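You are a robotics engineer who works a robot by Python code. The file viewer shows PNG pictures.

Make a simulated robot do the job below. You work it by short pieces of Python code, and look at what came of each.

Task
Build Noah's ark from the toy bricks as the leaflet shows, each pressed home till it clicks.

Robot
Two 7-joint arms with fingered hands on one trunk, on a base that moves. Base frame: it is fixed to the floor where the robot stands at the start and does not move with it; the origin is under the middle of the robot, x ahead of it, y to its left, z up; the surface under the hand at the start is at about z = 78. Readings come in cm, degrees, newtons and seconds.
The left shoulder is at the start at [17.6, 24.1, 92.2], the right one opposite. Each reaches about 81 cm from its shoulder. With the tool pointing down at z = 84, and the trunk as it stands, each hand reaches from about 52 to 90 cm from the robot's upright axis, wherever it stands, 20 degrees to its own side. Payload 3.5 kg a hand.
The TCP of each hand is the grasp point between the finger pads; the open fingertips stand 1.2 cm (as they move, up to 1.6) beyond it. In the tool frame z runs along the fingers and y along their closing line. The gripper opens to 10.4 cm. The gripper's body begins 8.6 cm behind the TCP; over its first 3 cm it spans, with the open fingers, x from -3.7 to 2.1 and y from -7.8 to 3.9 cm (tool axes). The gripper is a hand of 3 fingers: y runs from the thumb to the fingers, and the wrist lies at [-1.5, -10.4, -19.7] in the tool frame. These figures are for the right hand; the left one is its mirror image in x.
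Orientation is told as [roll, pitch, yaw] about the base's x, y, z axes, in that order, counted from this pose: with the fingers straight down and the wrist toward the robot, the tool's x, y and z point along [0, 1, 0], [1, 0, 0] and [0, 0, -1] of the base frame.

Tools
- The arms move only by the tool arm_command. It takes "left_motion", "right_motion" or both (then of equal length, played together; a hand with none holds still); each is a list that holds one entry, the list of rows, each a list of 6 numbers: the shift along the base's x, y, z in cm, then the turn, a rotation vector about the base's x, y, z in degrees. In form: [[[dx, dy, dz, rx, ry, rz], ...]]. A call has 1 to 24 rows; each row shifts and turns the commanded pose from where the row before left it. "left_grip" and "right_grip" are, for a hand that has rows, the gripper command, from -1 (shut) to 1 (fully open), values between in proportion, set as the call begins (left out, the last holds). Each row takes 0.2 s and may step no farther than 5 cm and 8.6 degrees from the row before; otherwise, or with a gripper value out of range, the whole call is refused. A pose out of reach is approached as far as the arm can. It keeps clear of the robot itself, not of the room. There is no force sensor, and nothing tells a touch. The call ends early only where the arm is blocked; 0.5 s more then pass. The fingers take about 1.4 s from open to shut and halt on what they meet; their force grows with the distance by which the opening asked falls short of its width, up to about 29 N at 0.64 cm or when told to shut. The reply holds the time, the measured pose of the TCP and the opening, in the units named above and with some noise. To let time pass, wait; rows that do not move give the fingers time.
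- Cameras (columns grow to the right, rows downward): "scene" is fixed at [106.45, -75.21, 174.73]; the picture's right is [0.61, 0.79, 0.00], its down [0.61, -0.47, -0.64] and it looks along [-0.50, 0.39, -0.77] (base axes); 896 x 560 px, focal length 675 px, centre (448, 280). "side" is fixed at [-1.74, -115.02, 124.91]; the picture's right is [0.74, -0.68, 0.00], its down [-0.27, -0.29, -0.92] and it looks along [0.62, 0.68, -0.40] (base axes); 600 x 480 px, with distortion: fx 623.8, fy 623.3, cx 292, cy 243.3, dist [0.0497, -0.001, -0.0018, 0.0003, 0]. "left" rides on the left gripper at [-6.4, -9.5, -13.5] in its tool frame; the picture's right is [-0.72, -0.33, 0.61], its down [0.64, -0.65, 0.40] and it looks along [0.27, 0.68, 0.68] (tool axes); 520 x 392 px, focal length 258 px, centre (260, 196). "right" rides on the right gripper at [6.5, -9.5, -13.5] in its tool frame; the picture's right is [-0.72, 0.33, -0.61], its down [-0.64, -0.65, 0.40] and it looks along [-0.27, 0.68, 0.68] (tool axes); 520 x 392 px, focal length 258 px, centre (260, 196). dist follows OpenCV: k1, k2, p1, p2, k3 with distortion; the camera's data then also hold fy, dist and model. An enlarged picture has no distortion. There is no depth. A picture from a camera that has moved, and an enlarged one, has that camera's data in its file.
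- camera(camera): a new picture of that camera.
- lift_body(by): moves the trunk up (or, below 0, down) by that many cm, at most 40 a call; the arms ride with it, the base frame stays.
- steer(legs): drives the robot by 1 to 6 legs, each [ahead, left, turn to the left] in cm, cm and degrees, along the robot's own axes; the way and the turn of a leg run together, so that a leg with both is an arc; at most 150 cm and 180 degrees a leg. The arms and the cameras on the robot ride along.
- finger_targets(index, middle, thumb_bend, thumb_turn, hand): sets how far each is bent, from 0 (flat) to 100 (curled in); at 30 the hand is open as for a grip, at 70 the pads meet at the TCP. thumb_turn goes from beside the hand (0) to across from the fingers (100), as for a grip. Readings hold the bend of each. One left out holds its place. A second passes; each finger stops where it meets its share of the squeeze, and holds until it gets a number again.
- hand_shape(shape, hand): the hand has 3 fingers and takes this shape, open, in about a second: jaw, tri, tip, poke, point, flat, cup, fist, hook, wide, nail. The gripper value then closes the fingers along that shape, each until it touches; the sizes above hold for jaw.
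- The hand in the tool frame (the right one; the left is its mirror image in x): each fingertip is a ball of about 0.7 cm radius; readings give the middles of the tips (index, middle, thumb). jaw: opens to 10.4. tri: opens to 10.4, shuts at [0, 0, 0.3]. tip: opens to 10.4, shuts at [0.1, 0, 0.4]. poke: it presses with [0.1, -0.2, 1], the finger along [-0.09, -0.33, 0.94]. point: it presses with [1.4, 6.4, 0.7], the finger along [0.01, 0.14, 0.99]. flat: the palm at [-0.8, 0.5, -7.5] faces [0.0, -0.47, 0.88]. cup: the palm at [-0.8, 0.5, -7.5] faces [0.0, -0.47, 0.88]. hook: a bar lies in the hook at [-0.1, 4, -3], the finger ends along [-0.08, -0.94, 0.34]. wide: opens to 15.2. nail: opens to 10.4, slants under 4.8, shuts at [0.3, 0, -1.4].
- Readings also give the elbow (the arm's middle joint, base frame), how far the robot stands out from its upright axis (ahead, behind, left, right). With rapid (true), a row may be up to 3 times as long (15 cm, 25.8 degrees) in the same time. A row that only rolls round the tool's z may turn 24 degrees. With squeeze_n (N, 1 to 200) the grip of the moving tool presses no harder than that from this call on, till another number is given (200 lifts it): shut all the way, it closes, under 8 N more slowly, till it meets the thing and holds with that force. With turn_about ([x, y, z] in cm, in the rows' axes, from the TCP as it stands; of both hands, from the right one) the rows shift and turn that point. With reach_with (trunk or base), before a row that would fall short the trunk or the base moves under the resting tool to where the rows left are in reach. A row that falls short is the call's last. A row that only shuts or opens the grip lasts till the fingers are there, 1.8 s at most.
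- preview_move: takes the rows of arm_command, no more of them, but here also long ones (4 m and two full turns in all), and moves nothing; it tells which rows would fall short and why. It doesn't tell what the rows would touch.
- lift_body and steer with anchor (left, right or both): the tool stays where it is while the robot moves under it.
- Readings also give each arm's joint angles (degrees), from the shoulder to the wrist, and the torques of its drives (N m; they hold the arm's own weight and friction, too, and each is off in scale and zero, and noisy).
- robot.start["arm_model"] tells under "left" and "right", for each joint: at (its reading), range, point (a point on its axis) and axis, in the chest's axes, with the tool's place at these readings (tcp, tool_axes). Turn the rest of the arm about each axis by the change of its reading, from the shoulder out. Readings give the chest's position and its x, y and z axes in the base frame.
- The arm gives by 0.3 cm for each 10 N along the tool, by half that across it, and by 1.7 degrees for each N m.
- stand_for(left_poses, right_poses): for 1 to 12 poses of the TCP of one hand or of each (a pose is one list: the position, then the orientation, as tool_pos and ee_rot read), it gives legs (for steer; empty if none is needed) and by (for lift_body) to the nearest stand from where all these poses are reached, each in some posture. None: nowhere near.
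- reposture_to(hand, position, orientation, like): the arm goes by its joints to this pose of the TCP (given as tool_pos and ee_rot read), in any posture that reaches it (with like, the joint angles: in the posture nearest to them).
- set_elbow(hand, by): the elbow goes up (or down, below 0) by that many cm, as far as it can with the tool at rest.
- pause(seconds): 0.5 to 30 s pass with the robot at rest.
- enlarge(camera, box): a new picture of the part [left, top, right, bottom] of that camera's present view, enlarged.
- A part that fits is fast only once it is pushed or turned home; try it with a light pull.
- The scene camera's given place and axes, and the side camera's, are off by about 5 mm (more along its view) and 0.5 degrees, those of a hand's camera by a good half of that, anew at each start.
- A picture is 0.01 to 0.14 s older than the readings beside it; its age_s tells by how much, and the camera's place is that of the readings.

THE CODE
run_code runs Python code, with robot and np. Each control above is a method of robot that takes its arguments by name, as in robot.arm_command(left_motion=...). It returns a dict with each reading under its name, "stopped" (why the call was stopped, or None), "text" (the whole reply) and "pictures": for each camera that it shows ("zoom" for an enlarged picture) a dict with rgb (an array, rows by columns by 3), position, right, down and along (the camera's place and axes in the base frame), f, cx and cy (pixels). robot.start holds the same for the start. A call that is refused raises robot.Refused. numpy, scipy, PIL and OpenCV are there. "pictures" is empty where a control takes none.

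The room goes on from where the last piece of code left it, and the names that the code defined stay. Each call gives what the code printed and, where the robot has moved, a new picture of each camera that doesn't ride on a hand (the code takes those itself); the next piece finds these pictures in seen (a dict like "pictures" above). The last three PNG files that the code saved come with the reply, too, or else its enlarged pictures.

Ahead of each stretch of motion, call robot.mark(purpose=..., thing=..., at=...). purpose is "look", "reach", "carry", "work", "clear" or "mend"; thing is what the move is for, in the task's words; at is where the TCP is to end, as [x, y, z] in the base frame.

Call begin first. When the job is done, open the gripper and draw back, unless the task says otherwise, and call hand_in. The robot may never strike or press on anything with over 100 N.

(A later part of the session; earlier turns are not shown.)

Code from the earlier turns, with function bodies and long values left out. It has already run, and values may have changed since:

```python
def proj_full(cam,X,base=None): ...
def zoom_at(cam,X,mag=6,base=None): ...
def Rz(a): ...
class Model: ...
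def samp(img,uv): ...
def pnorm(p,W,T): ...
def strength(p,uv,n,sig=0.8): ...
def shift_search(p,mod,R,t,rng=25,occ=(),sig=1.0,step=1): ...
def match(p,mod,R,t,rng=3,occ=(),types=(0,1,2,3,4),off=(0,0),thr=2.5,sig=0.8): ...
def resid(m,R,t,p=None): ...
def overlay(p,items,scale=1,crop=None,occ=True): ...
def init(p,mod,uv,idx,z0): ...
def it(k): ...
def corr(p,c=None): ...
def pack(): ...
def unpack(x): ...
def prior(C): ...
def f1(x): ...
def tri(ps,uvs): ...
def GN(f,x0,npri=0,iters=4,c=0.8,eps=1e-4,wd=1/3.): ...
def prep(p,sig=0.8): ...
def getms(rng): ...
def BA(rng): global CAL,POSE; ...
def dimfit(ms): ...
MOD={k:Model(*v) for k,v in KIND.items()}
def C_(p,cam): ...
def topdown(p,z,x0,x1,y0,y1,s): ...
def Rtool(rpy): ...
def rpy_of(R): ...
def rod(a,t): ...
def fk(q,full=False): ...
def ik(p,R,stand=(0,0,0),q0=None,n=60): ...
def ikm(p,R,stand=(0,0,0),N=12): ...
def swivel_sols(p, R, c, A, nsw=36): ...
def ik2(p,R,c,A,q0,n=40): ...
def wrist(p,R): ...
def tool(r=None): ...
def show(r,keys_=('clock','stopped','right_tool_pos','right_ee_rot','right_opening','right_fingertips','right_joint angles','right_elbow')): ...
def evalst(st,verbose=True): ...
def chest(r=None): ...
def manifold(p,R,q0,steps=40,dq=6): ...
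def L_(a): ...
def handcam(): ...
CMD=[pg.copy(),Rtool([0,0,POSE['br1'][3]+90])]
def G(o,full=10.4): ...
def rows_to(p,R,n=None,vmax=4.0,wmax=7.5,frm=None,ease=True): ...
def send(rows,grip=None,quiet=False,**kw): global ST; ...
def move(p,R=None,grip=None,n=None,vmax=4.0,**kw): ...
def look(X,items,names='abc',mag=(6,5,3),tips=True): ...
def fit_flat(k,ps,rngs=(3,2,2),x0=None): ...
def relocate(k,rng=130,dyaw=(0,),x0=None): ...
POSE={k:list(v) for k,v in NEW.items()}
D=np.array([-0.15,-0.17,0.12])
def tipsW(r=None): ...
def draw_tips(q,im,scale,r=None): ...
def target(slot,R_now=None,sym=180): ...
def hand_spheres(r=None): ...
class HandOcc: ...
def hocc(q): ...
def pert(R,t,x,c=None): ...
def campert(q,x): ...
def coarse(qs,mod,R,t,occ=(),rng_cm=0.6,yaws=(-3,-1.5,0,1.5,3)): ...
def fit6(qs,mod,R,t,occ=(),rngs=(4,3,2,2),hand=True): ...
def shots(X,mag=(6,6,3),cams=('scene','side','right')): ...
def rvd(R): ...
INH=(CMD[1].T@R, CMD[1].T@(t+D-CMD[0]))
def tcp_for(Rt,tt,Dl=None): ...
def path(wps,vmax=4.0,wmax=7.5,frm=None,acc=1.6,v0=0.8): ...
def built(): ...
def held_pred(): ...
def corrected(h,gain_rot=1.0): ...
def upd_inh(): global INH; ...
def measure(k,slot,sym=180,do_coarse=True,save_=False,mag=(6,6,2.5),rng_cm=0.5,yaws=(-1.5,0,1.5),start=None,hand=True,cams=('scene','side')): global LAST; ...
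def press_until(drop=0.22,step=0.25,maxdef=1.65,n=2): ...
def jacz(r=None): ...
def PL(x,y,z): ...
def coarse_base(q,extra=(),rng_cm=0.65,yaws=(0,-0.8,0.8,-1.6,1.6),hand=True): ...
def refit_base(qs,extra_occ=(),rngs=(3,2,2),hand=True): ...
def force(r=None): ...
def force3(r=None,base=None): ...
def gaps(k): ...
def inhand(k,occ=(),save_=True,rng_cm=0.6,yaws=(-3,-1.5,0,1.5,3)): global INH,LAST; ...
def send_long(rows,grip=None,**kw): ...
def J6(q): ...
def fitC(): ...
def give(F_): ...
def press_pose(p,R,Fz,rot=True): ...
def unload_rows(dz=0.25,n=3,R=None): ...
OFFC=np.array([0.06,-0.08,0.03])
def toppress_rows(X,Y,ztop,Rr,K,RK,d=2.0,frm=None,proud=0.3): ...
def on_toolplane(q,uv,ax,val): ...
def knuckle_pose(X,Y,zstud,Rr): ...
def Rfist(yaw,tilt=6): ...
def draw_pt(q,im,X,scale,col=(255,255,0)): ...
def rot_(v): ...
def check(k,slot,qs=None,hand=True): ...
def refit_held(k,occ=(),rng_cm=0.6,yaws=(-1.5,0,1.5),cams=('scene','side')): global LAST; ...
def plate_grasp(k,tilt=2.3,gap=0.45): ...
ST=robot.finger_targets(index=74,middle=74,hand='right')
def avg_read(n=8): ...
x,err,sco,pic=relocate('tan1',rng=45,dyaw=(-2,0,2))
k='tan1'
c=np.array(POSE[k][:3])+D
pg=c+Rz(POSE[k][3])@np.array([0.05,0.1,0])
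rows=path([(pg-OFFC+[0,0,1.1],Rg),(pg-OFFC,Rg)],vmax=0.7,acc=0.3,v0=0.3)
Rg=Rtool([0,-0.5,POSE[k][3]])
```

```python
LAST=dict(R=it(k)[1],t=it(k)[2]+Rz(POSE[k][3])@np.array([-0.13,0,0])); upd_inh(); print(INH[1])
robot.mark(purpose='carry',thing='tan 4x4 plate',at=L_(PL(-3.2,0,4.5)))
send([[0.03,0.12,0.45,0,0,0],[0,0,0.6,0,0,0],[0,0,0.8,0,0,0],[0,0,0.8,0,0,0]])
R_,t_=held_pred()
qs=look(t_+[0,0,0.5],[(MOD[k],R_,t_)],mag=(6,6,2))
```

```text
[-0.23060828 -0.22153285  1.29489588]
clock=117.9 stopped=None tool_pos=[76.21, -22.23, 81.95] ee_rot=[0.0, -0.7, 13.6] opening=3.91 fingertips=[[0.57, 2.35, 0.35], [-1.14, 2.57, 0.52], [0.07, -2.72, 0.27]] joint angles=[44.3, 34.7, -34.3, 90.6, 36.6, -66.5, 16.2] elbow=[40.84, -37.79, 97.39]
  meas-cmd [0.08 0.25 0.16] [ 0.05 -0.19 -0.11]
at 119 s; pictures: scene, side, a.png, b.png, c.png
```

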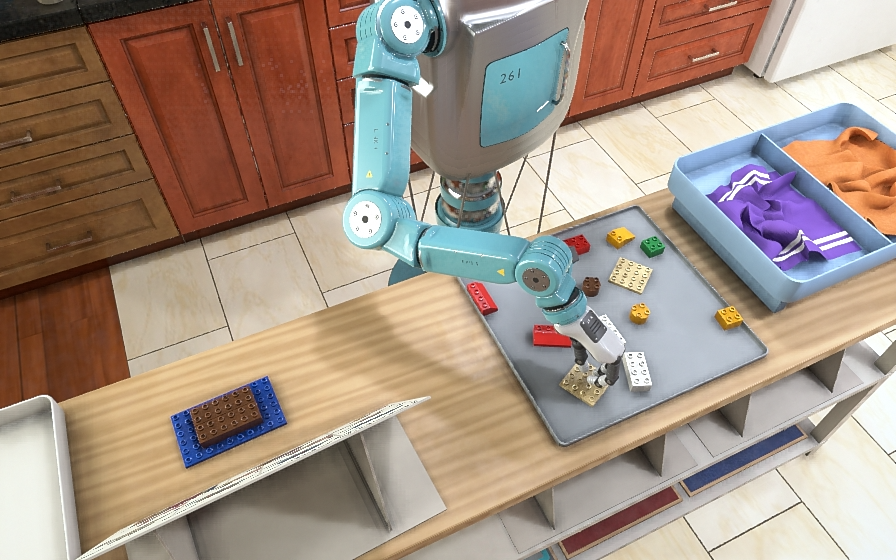

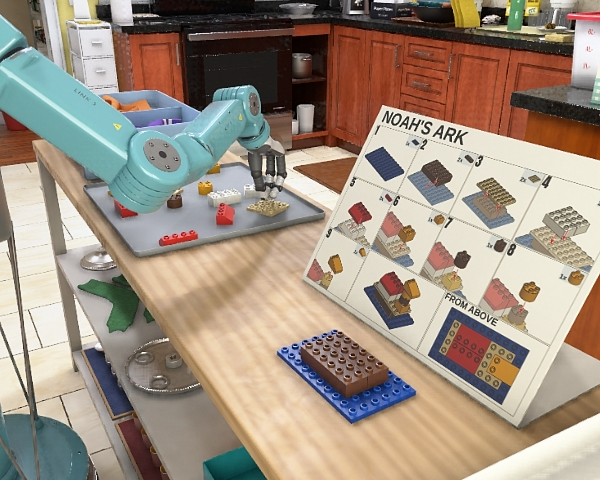

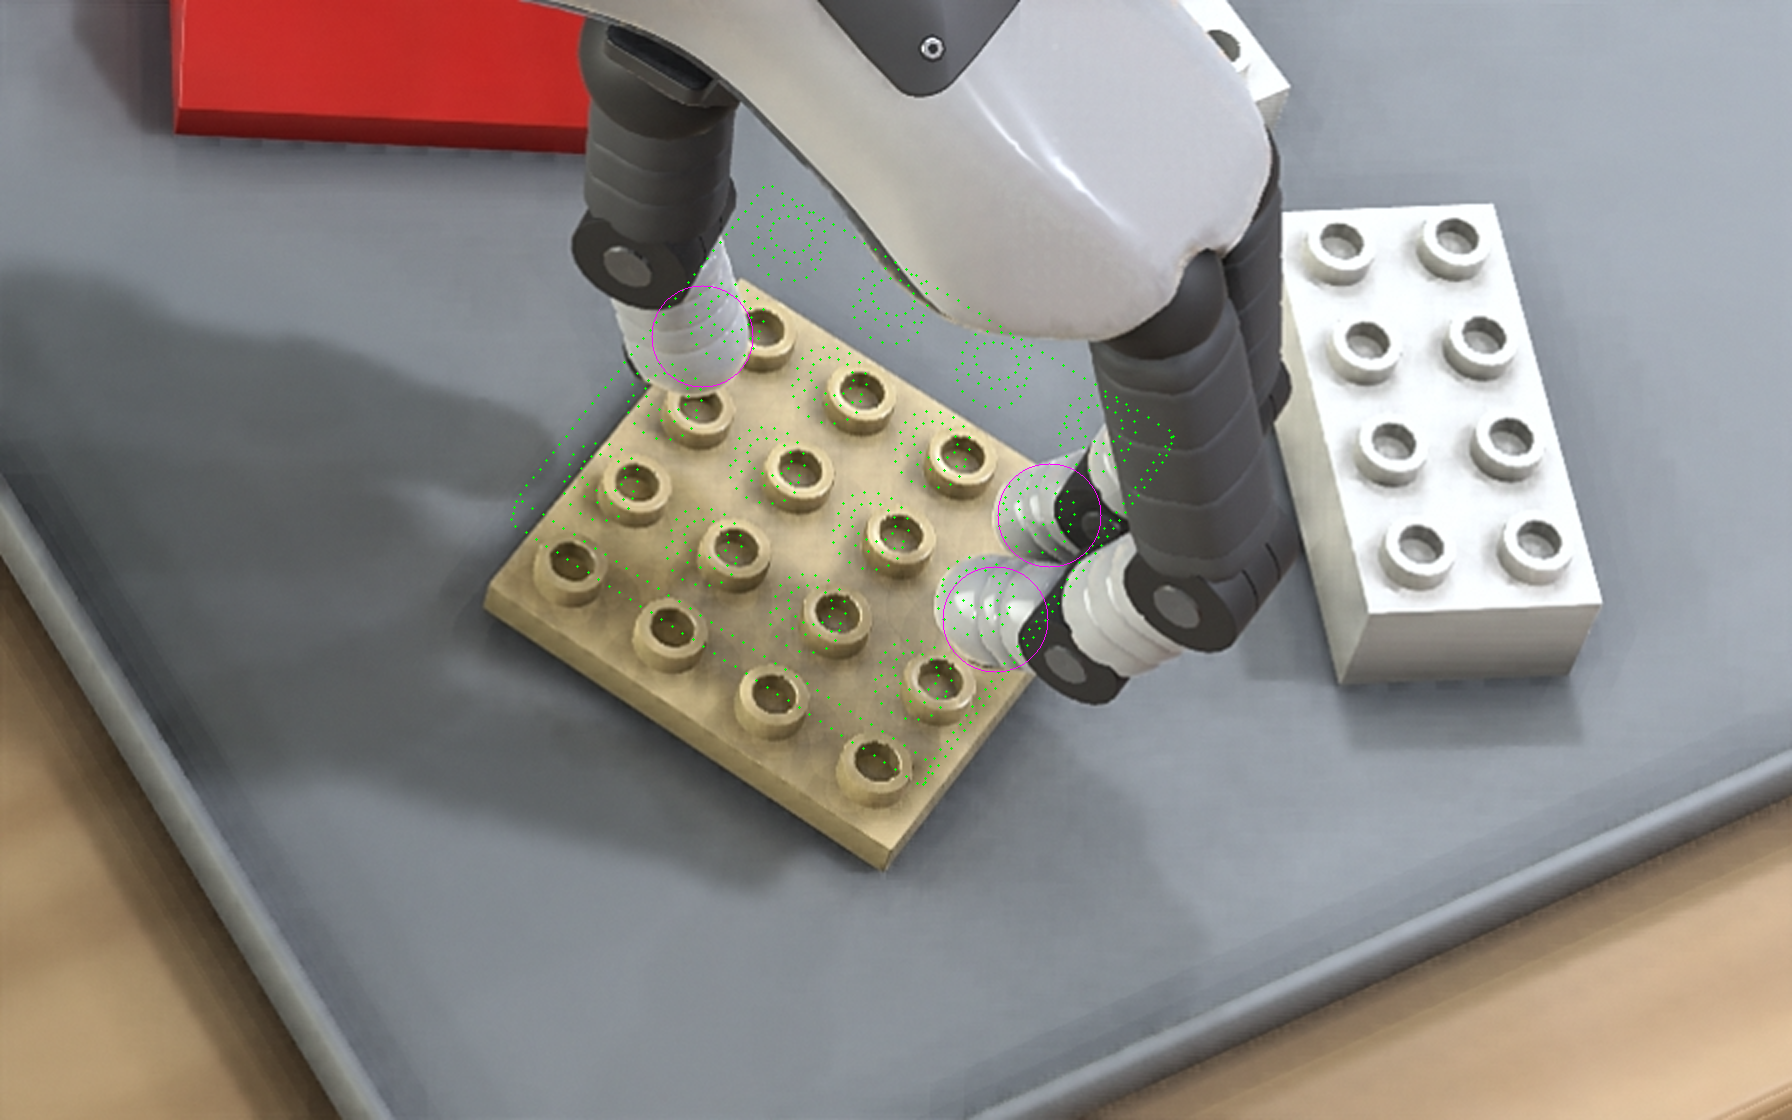

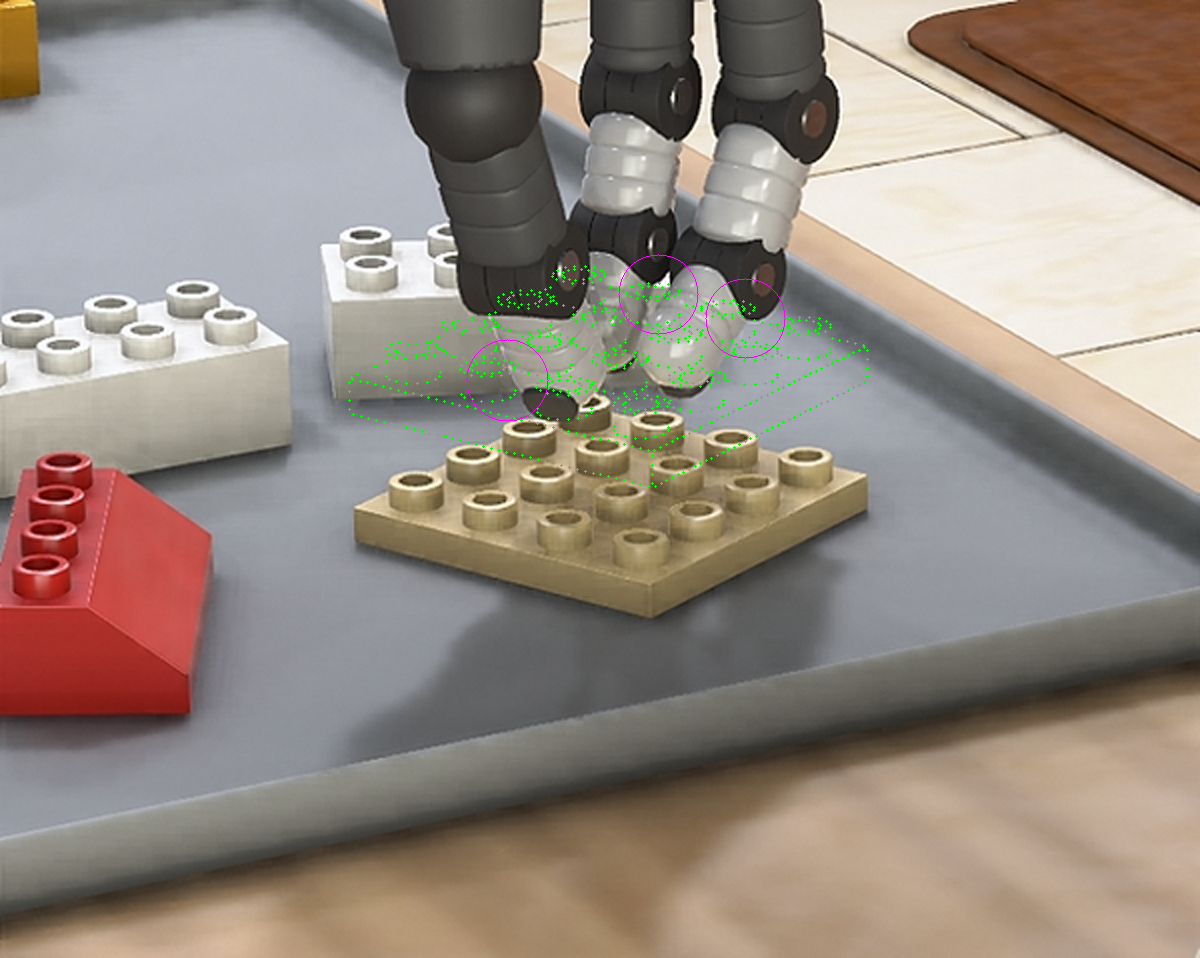

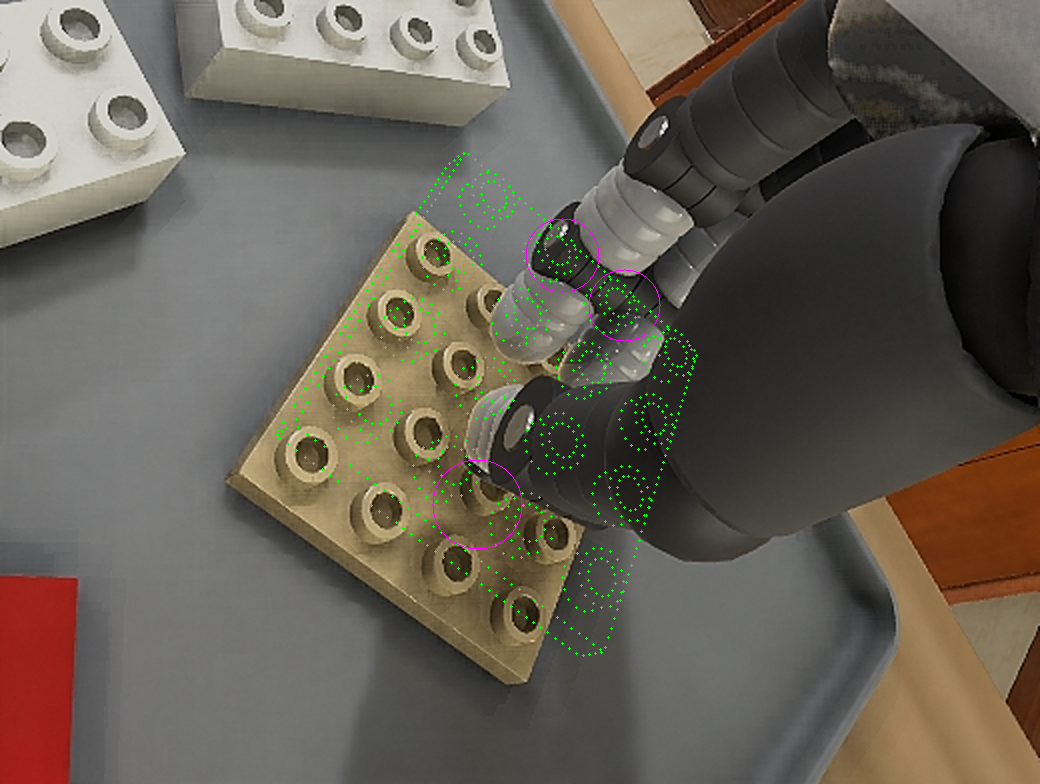

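```python
CMD[0]=CMD[0]+np.array([0.03,0.25,0.25])
x,err,sco,pic=relocate('tan1',rng=45,dyaw=(-2,0,2)); print(x,err,sco); POSE['tan1']=x
def stud_grasp(k,yaw=None,dl=-6.0):
    yaw=POSE[k][3] if yaw is None else yaw
    Rg=Rtool([0,-0.4,yaw+dl]); p=np.array(POSE[k][:3])+D+Rz(yaw)@np.array([0.12,0.49,1.60])
    return p,Rg
pg,Rg=stud_grasp('tan1')
robot.mark(purpose='mend',thing='tan 4x4 plate',at=L_(pg))
rows=path([(pg-OFFC+[0,0,1.5],Rg)],vmax=0.5,wmax=2,acc=0.2,v0=0.3); print(len(rows))
send(rows+[[0]*6]*max(0,6-len(rows)),G(7.0),squeeze_n=10); gaps('tan1')
t0=np.array(ST['right_joint torques'])
qs=look(np.array(POSE['tan1'][:3])+[0,0,1.0],[it('tan1')],mag=(6,6,2))
```

```text
[ 76.18624496 -22.39633303  78.17218859  12.77694545] 0.26487396895436877 3.6740644084596816
5
clock=120.7 stopped=None tool_pos=[75.98, -22.12, 81.2] ee_rot=[-0.1, -0.6, 6.9] opening=6.83 fingertips=[[0.67, 4.16, 0.4], [-1.09, 4.29, 0.4], [-0.01, -4.22, 0.33]] joint angles=[42.7, 33.0, -34.1, 91.9, 29.7, -68.6, 24.5] elbow=[40.61, -37.18, 96.58]
  meas-cmd [-0.   -0.14 -0.16] [-0.08 -0.21  0.12]
tips in brick frame [[4.25, 0.69, 2.55], [4.2, -1.08, 2.55], [-4.15, 0.87, 2.53]]
at 121 s; pictures: scene, side, a.png, b.png, c.png
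```

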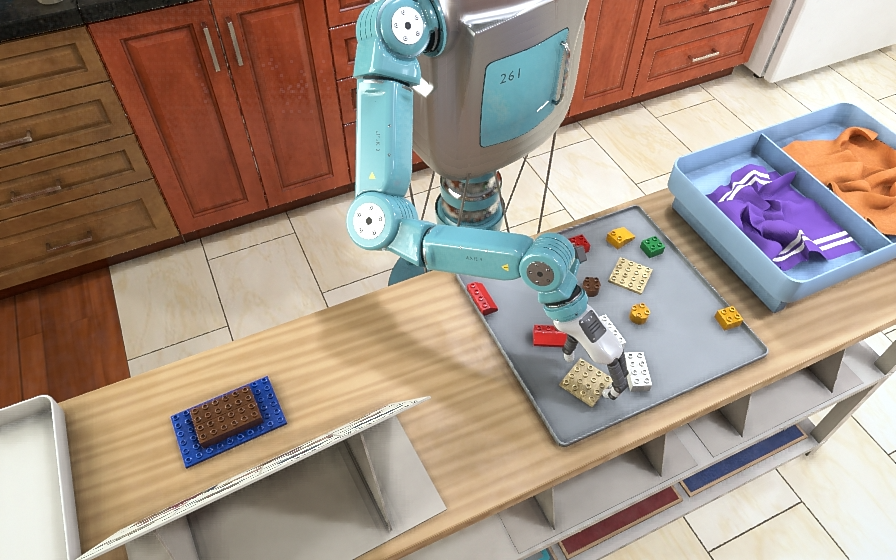

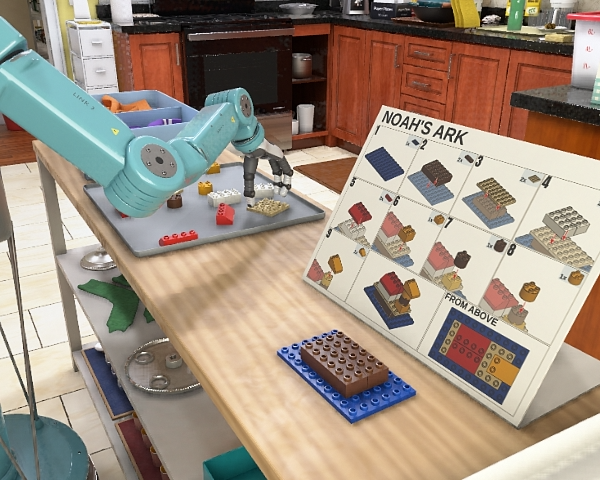

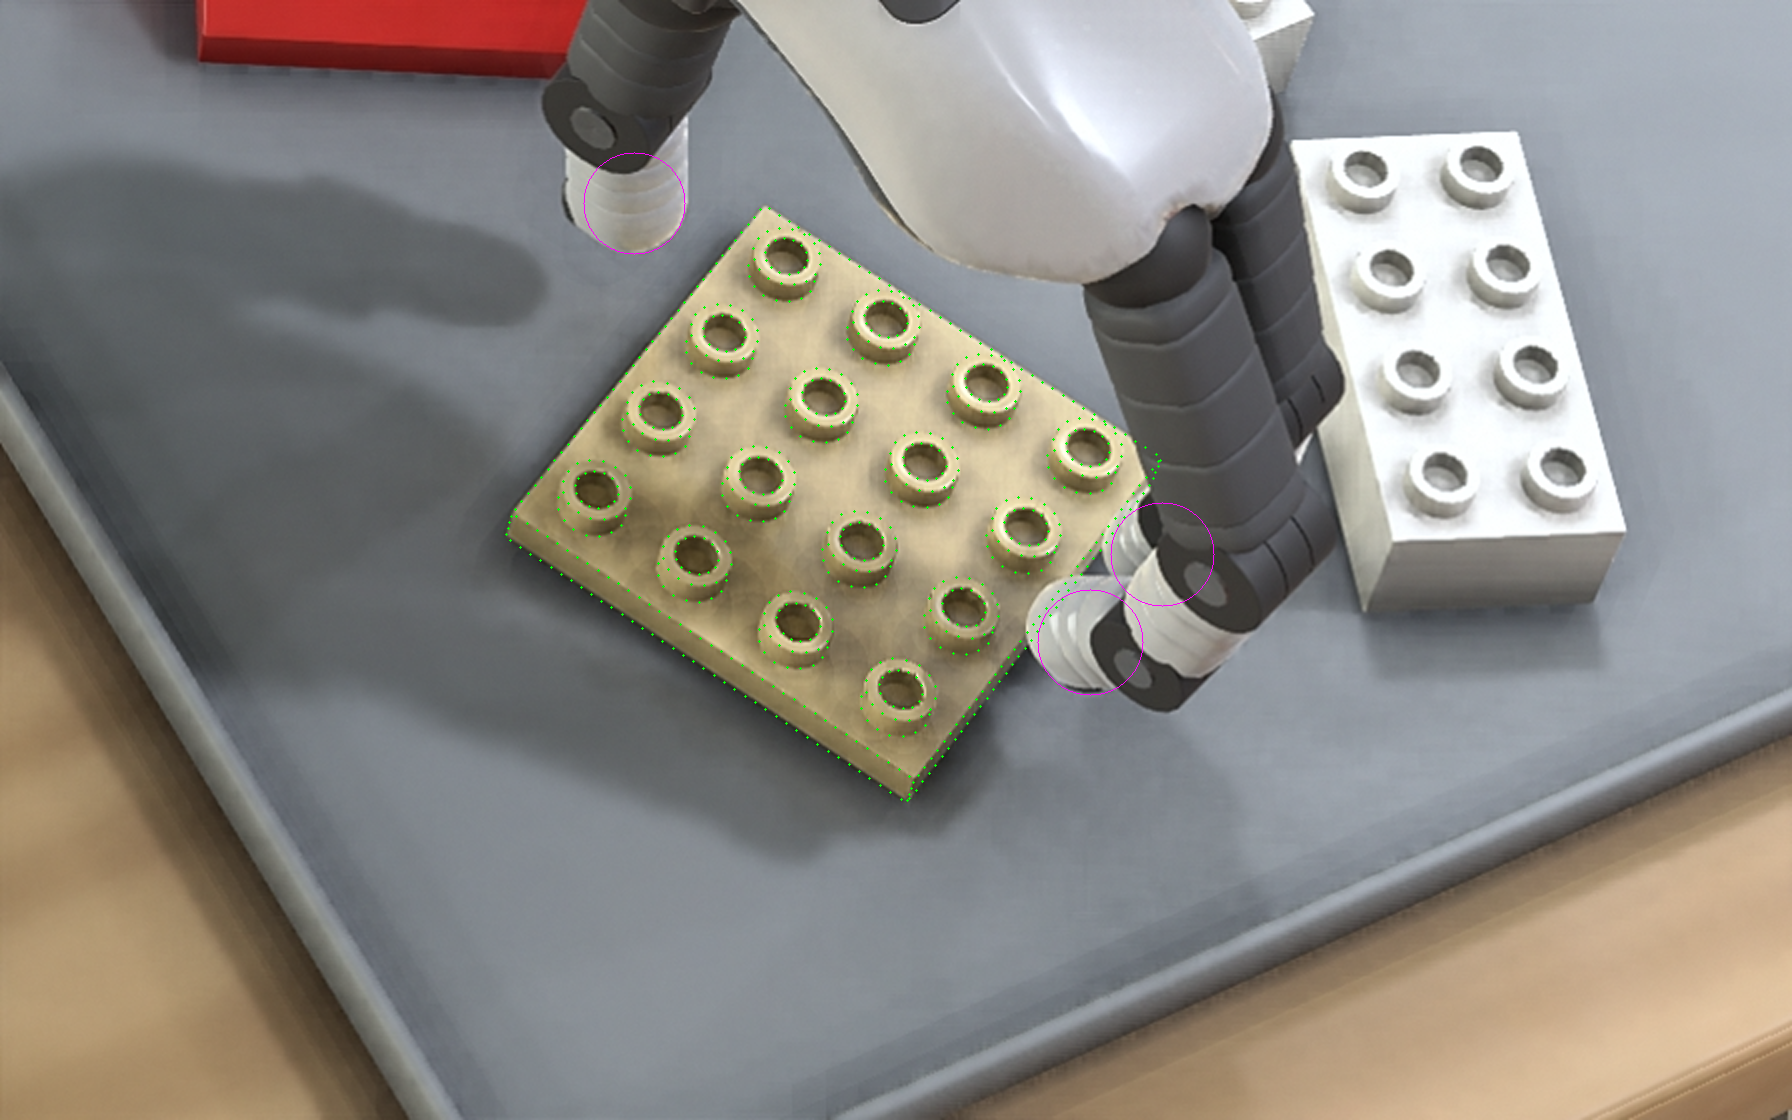

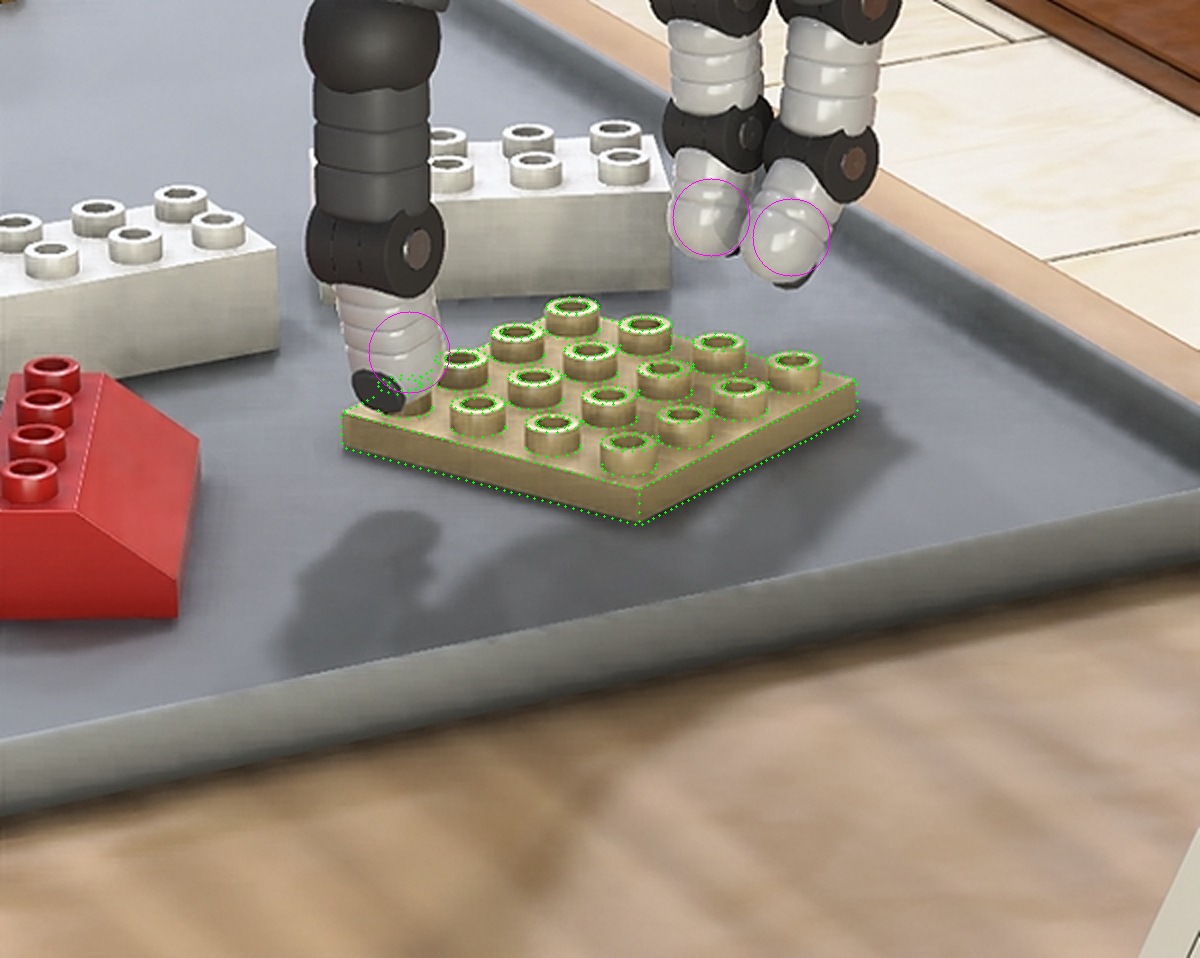

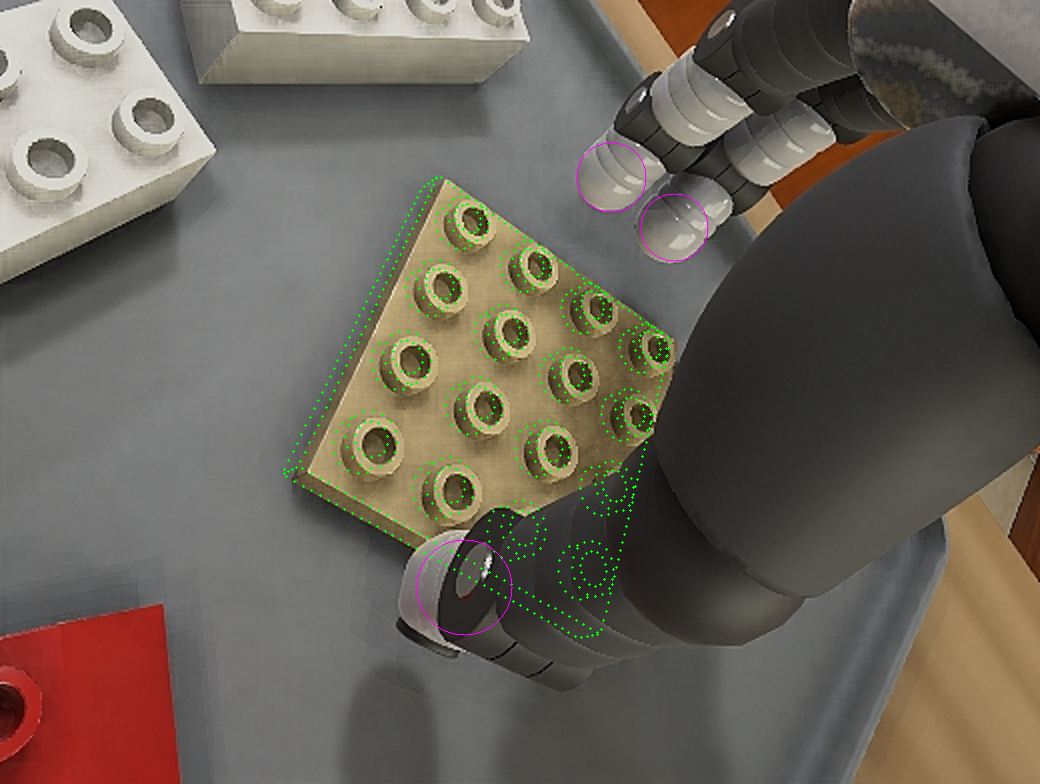

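```python
robot.mark(purpose='reach',thing='tan 4x4 plate',at=L_(pg))
send(rows_to(CMD[0]+[0.08,0.0,-1.42],CMD[1],n=4)); gaps(k); print(force3())
send([[0]*6],-1,squeeze_n=10); gaps(k); print(force3())
qs=look(np.array(POSE['tan1'][:3])+[0,0,1.0],[it('tan1')],mag=(6,6,2.5))
```

```text
clock=121.8 stopped=None tool_pos=[76.09, -22.04, 79.87] ee_rot=[-0.1, -0.6, 7.0] opening=6.83 fingertips=[[0.67, 4.16, 0.4], [-1.09, 4.29, 0.4], [-0.01, -4.22, 0.33]] joint angles=[41.9, 32.4, -34.4, 90.0, 29.0, -66.3, 24.0] elbow=[40.55, -37.01, 95.97]
  meas-cmd [ 0.03 -0.06 -0.07] [-0.08 -0.21  0.22]
tips in brick frame [[4.38, 0.75, 1.22], [4.33, -1.02, 1.22], [-4.03, 0.92, 1.2]]
(array([-0.7, -0.6,  1.2]), array([ 0.18, -0.06, -0.17, -0.04, -0.  , -0.02, -0.06]))
clock=123.0 stopped=None tool_pos=[76.0, -22.09, 79.86] ee_rot=[-0.1, -0.6, 7.0] opening=5.56 fingertips=[[0.57, 3.24, 0.43], [-1.13, 3.53, 0.37], [0.05, -3.61, 0.23]] joint angles=[42.0, 32.4, -34.4, 90.1, 29.0, -66.5, 24.0] elbow=[40.55, -37.01, 95.97]
  meas-cmd [-0.06 -0.11 -0.08] [-0.08 -0.21  0.22]
tips in brick frame [[3.36, 0.71, 1.17], [3.47, -1.01, 1.24], [-3.51, 0.89, 1.3]]
(array([ 0.4, -0.2,  1.4]), array([ 0.2 ,  0.36, -0.54,  0.02,  0.03,  0.04, -0.  ]))
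at 123 s; pictures: scene, side, a.png, b.png, c.png
```

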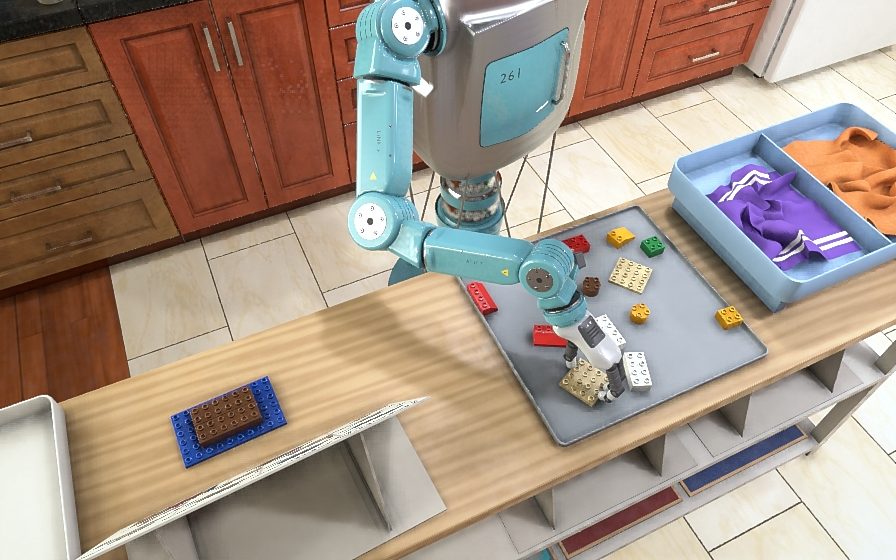

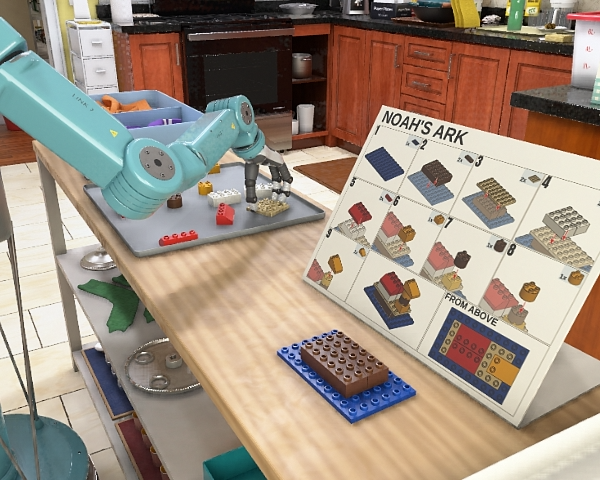

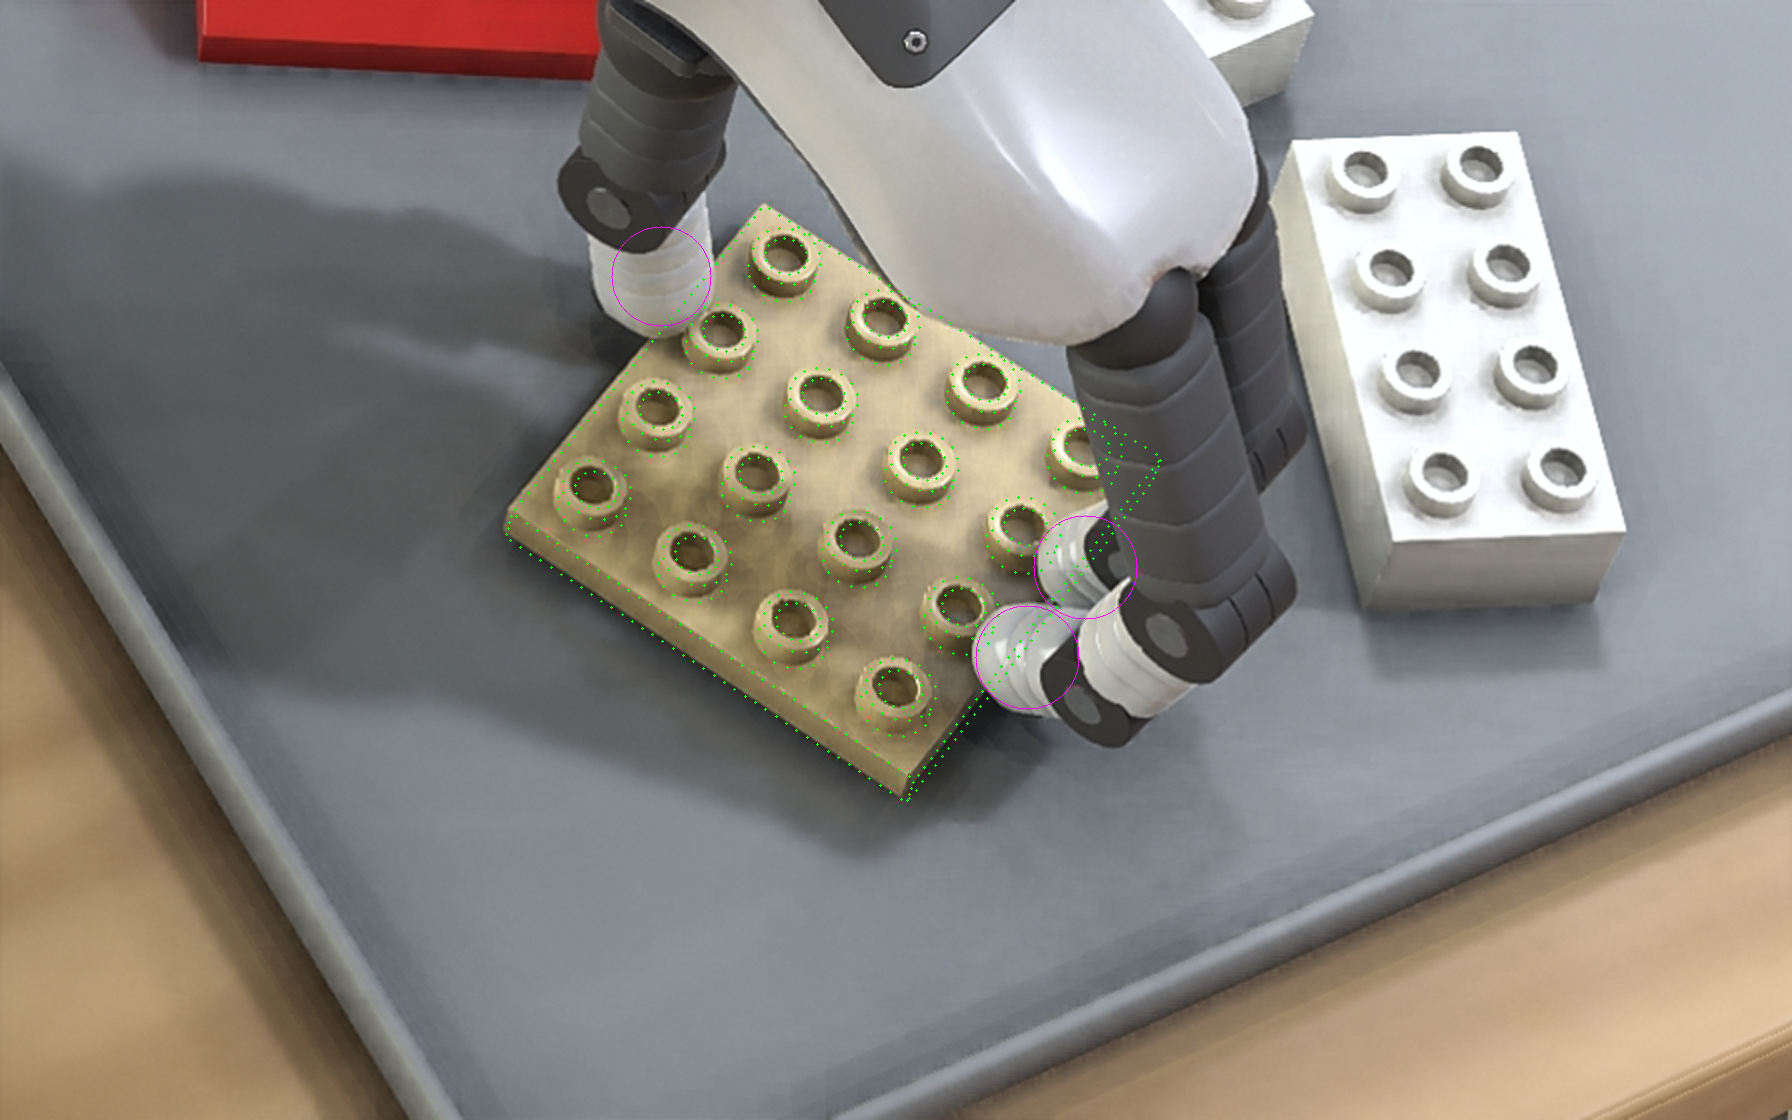

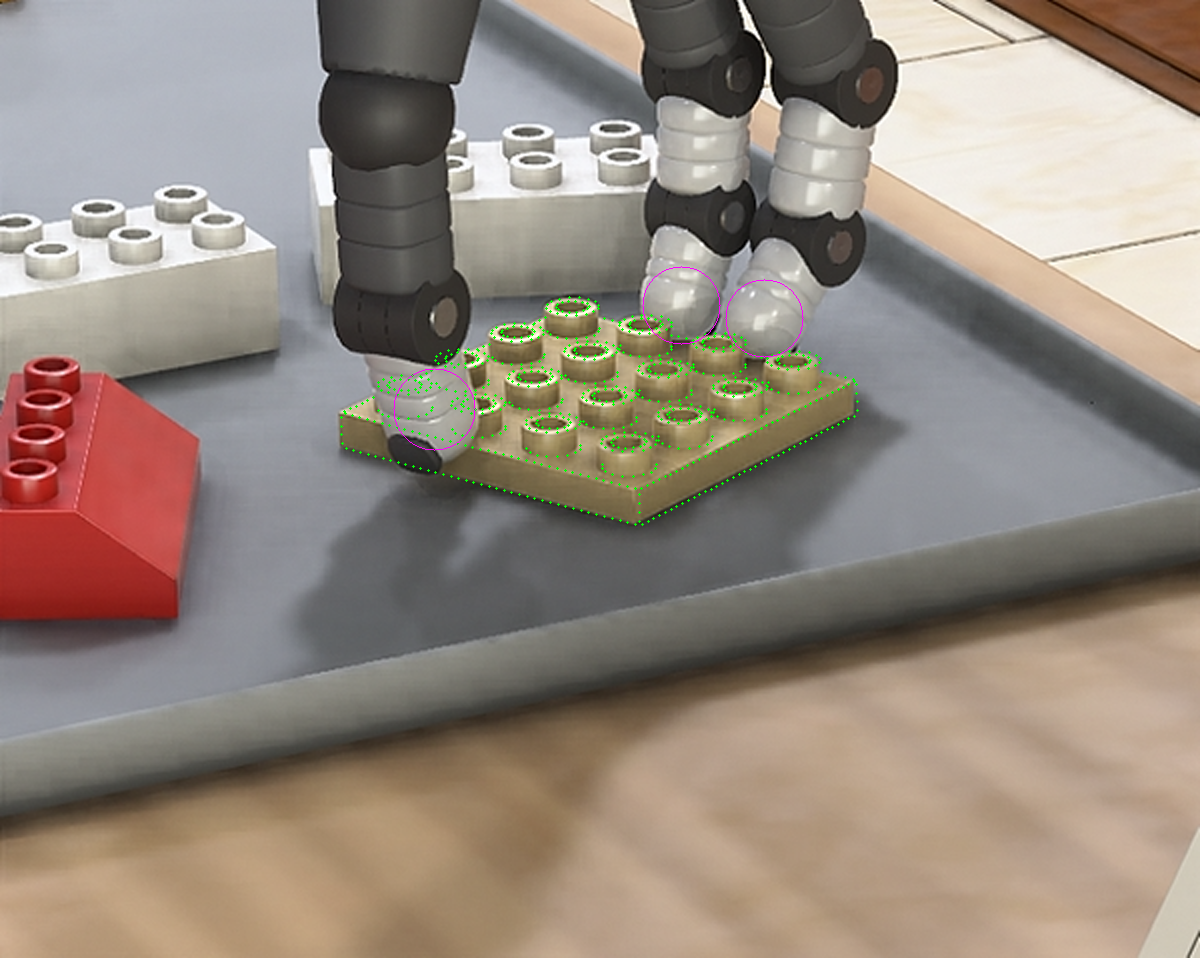

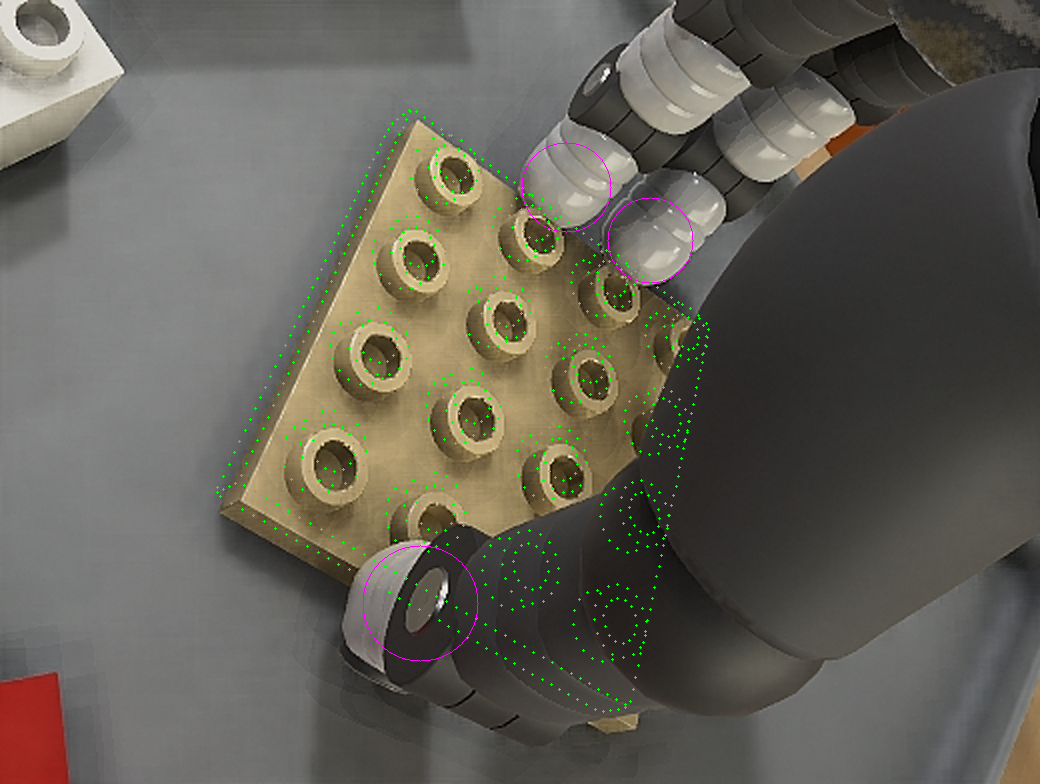

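```python
LAST=dict(R=it(k)[1],t=it(k)[2]+Rz(POSE[k][3])@np.array([-0.06,0,0])); upd_inh(); print(INH[1])
robot.mark(purpose='carry',thing='tan 4x4 plate',at=L_(PL(-3.2,0,4.5)))
send([[0,0,z,0,0,0] for z in (0.15,0.2,0.35,0.6,0.7)])
R_,t_=held_pred()
qs=look(t_+[0,0,0.5],[(MOD[k],R_,t_)],mag=(6,6,2.5))
```

```text
[-0.48050358 -0.09818417  1.56771018]
clock=124.5 stopped=None tool_pos=[76.07, -22.08, 81.82] ee_rot=[0.0, -0.8, 7.1] opening=3.12 fingertips=[[0.6, 2.16, 0.37], [-1.14, 2.43, 0.41], [-0.02, -2.41, 0.27]] joint angles=[43.1, 33.0, -33.8, 92.5, 30.0, -69.5, 24.4] elbow=[41.04, -36.95, 96.62]
  meas-cmd [ 0.01 -0.1  -0.12] [ 0.05 -0.4   0.32]
at 125 s; pictures: scene, side, a.png, b.png, c.png
```

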